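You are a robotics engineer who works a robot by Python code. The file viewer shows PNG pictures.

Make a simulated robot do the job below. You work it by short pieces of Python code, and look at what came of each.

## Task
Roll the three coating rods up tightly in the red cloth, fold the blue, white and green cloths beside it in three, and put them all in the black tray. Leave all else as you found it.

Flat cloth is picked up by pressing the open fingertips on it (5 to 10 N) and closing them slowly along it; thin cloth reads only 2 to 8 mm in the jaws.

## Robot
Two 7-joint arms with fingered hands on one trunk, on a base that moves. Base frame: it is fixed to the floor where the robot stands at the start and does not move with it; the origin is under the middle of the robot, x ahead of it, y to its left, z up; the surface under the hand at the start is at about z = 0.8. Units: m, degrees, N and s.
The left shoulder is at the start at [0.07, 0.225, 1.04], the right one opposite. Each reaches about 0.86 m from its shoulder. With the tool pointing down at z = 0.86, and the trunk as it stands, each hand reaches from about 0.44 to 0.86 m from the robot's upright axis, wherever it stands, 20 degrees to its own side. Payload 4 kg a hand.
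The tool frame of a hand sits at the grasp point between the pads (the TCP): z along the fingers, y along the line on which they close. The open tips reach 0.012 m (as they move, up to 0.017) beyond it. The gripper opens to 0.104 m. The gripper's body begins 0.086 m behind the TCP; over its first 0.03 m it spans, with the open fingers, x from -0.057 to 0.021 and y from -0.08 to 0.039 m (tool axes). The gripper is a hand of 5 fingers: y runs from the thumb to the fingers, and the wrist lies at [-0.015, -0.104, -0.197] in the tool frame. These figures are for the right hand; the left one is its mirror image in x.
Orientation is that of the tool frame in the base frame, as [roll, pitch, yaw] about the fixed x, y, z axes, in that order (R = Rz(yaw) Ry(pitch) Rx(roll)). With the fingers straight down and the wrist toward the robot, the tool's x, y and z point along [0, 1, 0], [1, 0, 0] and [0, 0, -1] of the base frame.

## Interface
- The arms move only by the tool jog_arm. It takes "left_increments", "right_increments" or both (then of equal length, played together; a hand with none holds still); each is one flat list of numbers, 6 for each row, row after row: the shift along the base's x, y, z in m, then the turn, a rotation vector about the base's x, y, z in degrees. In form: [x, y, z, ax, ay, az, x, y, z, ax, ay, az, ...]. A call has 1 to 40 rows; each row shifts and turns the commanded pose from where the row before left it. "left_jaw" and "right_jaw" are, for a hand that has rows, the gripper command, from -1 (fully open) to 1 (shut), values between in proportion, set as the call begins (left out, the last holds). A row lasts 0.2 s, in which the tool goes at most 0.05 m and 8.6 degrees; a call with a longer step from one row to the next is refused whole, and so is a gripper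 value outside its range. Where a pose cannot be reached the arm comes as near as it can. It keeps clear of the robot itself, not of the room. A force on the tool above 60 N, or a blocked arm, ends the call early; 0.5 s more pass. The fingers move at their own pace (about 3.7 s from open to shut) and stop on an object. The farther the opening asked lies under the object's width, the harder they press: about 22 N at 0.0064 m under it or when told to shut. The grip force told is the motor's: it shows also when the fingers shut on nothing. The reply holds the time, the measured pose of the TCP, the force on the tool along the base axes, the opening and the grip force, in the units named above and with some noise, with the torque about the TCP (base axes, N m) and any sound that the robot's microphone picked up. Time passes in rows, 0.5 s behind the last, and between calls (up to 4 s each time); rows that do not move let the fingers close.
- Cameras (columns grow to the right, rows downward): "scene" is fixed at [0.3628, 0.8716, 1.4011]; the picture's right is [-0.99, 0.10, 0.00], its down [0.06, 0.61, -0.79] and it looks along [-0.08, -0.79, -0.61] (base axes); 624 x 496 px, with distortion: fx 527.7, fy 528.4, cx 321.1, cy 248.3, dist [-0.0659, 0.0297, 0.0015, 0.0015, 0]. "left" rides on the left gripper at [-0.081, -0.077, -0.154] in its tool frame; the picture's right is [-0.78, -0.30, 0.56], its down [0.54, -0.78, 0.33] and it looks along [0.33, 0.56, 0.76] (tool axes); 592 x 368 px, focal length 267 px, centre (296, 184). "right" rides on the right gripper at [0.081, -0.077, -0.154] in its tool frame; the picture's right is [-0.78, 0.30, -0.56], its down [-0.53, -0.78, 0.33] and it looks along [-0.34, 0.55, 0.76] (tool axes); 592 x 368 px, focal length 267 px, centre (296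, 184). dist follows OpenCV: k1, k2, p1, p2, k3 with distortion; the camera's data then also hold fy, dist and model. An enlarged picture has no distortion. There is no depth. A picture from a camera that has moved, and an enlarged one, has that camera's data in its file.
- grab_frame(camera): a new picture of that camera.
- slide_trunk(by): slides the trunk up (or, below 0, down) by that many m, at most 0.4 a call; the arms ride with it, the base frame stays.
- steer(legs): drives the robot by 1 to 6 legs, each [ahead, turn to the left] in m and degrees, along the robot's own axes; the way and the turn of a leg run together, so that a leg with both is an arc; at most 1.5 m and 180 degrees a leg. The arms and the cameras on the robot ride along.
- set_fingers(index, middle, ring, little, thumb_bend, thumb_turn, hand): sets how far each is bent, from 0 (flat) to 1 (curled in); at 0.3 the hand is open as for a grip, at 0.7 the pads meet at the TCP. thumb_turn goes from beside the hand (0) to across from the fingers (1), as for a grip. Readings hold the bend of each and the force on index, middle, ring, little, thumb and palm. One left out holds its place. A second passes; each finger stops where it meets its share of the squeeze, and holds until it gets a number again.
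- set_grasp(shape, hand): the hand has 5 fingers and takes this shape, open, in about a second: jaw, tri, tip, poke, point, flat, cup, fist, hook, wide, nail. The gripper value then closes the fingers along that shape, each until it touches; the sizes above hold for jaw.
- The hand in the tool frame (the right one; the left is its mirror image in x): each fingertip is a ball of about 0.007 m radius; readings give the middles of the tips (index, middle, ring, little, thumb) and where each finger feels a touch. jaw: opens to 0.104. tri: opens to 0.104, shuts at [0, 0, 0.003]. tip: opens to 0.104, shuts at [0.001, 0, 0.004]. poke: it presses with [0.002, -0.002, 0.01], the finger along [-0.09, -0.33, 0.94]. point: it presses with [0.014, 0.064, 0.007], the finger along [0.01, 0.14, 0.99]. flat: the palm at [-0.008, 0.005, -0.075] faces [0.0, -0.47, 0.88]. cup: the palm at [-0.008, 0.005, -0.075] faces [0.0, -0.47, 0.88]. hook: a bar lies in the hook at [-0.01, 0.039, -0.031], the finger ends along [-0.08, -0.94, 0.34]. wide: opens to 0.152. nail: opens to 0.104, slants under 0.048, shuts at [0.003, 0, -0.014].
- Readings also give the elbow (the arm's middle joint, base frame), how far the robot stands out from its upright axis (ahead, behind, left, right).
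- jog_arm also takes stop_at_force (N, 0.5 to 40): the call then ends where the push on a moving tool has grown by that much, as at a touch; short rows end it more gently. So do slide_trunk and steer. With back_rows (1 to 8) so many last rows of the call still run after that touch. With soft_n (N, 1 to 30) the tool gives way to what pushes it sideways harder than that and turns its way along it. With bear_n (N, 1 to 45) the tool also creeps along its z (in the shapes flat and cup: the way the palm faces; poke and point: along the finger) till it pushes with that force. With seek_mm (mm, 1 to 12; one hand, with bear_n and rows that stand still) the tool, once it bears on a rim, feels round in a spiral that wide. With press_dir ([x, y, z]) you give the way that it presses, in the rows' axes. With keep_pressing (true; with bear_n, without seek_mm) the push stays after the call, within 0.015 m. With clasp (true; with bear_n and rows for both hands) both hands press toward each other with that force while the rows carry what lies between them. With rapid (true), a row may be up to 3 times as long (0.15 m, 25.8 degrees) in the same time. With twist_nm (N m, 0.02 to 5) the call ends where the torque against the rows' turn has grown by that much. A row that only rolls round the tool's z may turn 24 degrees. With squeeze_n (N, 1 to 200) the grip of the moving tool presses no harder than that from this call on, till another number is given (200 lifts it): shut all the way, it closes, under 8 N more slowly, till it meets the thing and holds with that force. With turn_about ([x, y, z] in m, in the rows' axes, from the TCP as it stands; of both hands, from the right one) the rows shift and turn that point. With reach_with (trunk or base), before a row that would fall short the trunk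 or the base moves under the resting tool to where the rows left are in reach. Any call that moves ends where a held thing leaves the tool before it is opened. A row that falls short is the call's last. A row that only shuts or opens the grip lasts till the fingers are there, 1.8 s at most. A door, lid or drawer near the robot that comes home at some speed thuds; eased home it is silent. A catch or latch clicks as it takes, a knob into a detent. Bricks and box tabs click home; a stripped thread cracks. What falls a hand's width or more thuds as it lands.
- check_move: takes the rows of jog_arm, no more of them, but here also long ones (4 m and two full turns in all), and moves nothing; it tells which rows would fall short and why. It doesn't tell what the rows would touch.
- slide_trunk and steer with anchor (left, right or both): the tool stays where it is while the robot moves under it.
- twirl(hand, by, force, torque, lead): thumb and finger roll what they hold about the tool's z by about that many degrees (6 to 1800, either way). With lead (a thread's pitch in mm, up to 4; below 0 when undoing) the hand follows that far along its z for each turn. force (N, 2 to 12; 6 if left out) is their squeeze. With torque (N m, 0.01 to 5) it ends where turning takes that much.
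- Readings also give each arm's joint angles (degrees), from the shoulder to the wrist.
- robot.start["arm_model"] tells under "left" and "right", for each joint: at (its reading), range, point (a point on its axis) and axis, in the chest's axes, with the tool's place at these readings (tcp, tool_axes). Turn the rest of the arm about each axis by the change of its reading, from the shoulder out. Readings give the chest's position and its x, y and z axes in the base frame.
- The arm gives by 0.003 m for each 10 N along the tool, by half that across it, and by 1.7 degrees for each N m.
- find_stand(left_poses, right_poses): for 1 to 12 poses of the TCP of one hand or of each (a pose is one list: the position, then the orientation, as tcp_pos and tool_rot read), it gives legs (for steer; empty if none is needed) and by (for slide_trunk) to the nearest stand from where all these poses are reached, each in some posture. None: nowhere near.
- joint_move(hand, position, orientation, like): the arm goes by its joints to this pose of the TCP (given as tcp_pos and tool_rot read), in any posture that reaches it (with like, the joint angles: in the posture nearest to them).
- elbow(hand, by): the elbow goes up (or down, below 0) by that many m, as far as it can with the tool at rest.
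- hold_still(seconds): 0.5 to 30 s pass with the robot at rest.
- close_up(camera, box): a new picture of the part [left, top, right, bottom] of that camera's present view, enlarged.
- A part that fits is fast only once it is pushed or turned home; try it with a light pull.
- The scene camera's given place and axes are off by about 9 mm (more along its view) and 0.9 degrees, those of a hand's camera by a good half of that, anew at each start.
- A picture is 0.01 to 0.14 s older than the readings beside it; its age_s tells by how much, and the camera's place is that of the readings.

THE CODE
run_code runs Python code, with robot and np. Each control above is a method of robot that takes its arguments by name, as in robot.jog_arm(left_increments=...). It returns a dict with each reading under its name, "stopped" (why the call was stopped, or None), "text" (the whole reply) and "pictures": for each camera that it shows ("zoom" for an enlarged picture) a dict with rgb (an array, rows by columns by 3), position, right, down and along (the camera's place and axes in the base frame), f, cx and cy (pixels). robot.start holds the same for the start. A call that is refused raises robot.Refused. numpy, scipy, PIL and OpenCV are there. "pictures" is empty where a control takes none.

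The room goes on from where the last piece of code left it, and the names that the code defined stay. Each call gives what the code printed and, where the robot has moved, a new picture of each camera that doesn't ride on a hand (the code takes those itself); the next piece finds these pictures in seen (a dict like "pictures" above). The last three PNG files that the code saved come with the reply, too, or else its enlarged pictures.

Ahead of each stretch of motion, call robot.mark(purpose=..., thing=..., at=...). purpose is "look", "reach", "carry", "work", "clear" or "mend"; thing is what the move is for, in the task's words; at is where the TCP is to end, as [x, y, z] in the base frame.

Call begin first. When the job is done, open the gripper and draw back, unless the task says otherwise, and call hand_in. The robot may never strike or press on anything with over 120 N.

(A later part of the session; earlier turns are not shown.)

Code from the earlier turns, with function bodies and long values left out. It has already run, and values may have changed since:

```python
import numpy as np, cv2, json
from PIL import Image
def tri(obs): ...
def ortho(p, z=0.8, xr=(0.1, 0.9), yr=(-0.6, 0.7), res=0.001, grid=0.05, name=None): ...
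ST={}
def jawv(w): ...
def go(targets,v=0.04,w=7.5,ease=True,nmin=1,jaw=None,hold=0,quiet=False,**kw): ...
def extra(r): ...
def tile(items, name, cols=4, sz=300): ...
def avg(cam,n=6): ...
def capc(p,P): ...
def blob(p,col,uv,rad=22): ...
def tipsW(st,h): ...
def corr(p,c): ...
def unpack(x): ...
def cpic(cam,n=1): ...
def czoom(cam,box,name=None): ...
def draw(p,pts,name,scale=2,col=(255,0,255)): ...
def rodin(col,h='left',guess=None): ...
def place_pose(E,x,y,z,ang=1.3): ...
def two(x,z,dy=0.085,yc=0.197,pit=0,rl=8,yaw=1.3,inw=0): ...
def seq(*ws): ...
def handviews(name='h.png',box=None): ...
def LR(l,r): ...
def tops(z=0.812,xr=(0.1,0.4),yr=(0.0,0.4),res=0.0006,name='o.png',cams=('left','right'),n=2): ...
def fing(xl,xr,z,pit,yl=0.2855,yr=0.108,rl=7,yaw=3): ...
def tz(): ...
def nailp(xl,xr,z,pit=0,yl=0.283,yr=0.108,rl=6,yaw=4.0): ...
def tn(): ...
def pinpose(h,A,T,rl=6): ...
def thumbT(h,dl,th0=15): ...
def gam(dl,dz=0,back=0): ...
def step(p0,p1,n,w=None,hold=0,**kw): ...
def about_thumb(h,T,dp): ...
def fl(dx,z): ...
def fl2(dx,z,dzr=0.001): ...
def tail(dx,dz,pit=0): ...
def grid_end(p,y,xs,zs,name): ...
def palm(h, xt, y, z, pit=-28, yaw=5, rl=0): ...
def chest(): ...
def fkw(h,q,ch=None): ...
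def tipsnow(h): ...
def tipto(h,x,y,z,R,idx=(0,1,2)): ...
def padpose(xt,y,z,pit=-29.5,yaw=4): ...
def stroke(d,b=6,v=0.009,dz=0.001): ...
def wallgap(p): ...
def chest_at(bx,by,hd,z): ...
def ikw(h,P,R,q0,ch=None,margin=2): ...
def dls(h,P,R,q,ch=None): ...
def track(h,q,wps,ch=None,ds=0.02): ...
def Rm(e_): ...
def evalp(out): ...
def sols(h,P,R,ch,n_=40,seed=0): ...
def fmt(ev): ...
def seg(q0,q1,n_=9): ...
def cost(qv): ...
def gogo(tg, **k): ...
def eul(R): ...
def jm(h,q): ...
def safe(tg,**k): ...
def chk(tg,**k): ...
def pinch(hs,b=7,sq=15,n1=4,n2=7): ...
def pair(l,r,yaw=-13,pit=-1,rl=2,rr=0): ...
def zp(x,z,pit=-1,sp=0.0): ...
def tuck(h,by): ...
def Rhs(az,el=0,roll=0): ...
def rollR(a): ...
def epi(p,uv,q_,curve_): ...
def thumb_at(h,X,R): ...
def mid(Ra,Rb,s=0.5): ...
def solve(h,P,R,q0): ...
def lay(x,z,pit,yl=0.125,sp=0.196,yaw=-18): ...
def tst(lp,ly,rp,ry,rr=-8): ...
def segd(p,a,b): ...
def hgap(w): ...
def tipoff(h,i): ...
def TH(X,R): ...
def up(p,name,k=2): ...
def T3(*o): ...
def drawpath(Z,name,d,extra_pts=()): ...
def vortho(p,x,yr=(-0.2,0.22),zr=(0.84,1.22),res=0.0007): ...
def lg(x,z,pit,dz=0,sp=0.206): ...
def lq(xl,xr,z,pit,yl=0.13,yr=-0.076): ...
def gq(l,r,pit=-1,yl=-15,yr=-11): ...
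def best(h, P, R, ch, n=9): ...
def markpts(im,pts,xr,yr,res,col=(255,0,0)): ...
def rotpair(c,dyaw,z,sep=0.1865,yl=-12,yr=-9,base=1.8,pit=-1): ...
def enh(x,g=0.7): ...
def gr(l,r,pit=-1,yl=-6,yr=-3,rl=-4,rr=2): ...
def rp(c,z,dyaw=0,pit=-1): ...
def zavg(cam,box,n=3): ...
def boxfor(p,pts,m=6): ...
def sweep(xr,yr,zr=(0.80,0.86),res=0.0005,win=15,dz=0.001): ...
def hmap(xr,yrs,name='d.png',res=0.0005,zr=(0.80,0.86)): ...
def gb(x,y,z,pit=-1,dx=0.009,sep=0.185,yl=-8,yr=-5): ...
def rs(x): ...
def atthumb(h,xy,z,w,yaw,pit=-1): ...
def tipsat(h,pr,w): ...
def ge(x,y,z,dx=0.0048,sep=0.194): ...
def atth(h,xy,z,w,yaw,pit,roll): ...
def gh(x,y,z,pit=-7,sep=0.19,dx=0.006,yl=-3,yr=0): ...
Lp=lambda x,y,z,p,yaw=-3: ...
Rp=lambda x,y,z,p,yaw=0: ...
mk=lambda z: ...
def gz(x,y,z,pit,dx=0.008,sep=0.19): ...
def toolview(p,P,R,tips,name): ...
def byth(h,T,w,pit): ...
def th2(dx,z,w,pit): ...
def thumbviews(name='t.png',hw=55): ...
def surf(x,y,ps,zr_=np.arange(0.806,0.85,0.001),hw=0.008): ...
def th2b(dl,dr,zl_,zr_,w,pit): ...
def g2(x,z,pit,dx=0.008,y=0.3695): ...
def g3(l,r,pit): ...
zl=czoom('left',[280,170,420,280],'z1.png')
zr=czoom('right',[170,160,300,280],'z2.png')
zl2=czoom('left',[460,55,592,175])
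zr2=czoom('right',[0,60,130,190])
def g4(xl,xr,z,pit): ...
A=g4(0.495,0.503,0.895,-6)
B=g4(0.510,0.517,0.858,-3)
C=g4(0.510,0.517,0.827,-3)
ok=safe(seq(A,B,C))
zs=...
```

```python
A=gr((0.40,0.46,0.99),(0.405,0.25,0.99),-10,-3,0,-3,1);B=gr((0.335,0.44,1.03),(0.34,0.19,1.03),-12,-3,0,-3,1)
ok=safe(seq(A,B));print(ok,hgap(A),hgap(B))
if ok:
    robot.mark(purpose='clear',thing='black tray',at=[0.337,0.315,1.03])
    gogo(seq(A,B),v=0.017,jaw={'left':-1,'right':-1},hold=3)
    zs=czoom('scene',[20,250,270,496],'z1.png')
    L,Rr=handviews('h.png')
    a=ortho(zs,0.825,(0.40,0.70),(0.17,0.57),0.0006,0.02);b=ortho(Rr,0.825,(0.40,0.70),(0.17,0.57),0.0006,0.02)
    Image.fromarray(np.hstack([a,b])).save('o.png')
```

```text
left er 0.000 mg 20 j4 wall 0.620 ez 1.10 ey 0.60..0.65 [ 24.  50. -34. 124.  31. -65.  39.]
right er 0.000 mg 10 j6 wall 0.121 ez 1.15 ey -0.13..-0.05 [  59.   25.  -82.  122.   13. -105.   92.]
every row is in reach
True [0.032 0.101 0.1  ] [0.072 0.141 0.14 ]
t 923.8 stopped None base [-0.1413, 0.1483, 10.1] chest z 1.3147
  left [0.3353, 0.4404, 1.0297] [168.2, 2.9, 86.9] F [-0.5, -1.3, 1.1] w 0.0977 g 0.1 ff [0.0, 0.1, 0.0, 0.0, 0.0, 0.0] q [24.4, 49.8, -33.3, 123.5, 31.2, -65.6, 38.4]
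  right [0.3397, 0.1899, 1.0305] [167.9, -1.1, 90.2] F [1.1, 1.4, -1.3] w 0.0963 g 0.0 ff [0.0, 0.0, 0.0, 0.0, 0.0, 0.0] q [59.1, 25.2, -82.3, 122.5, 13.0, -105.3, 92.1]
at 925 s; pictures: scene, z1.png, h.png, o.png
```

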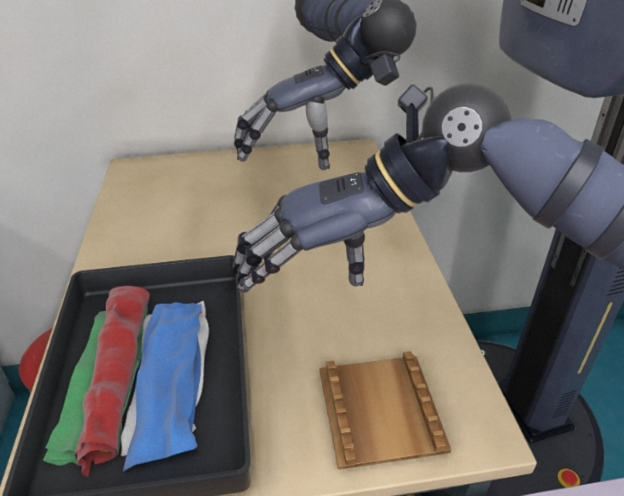

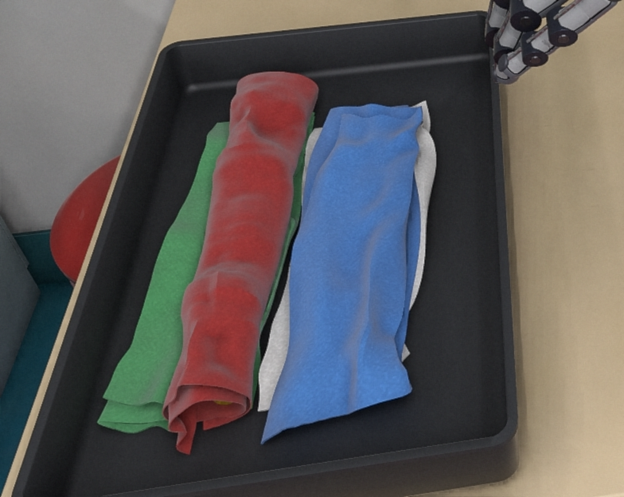

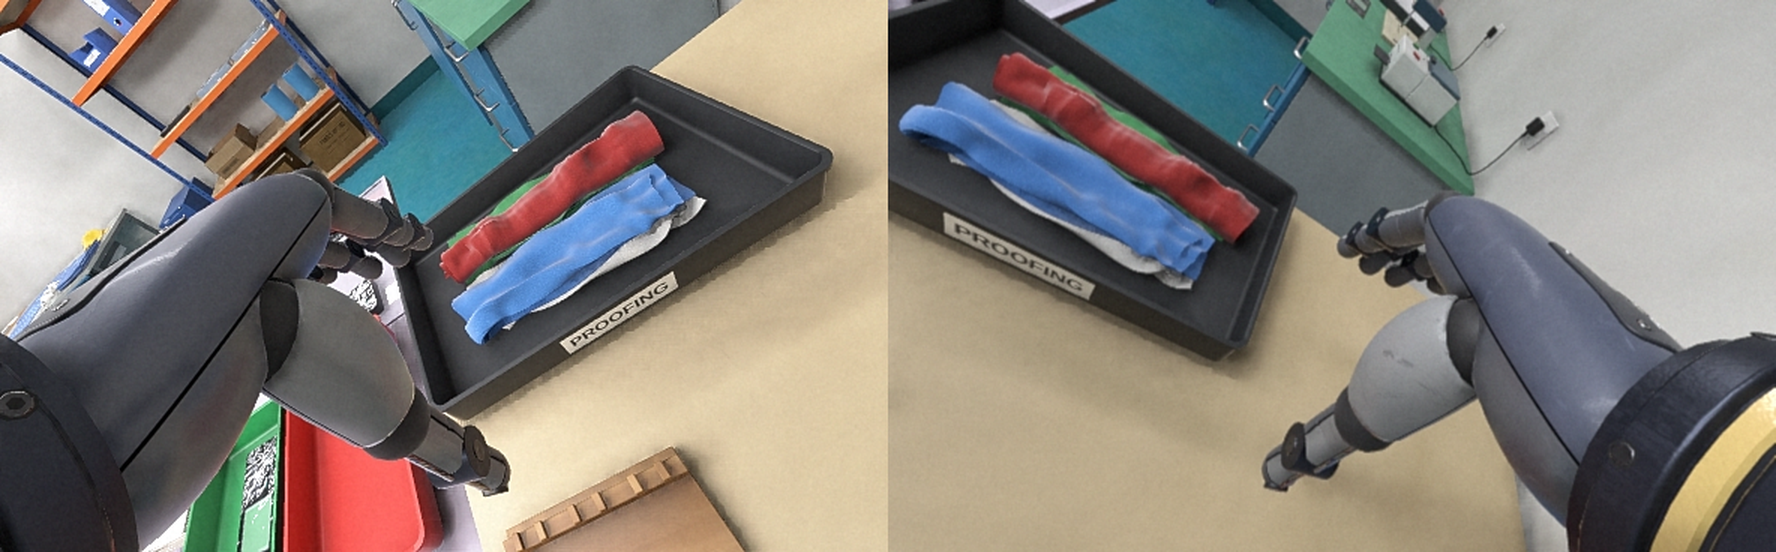

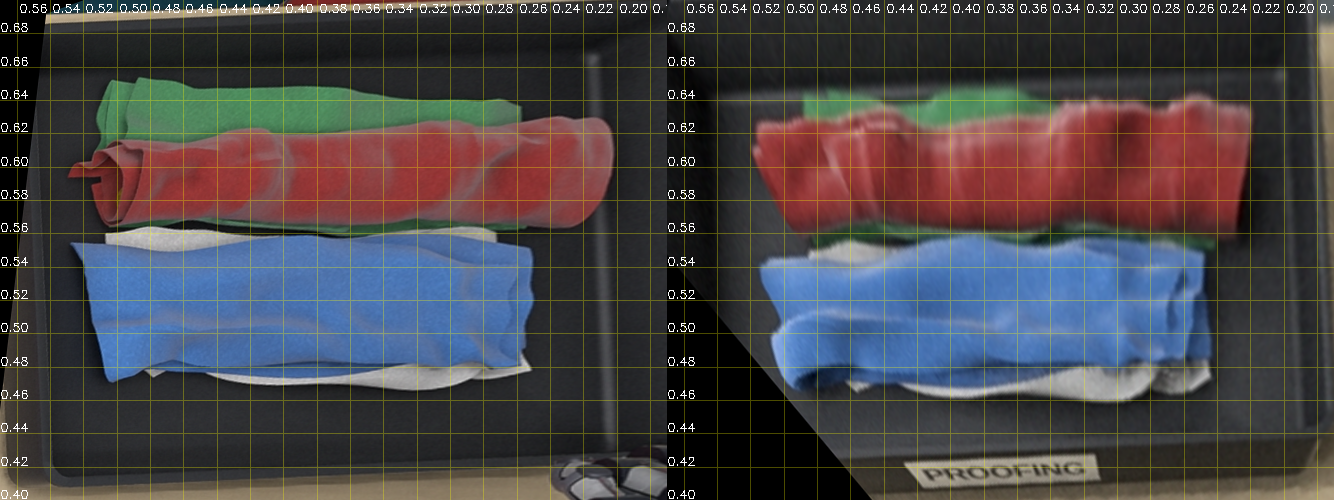

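Request:
hand_in()

```text
Handed in.
```

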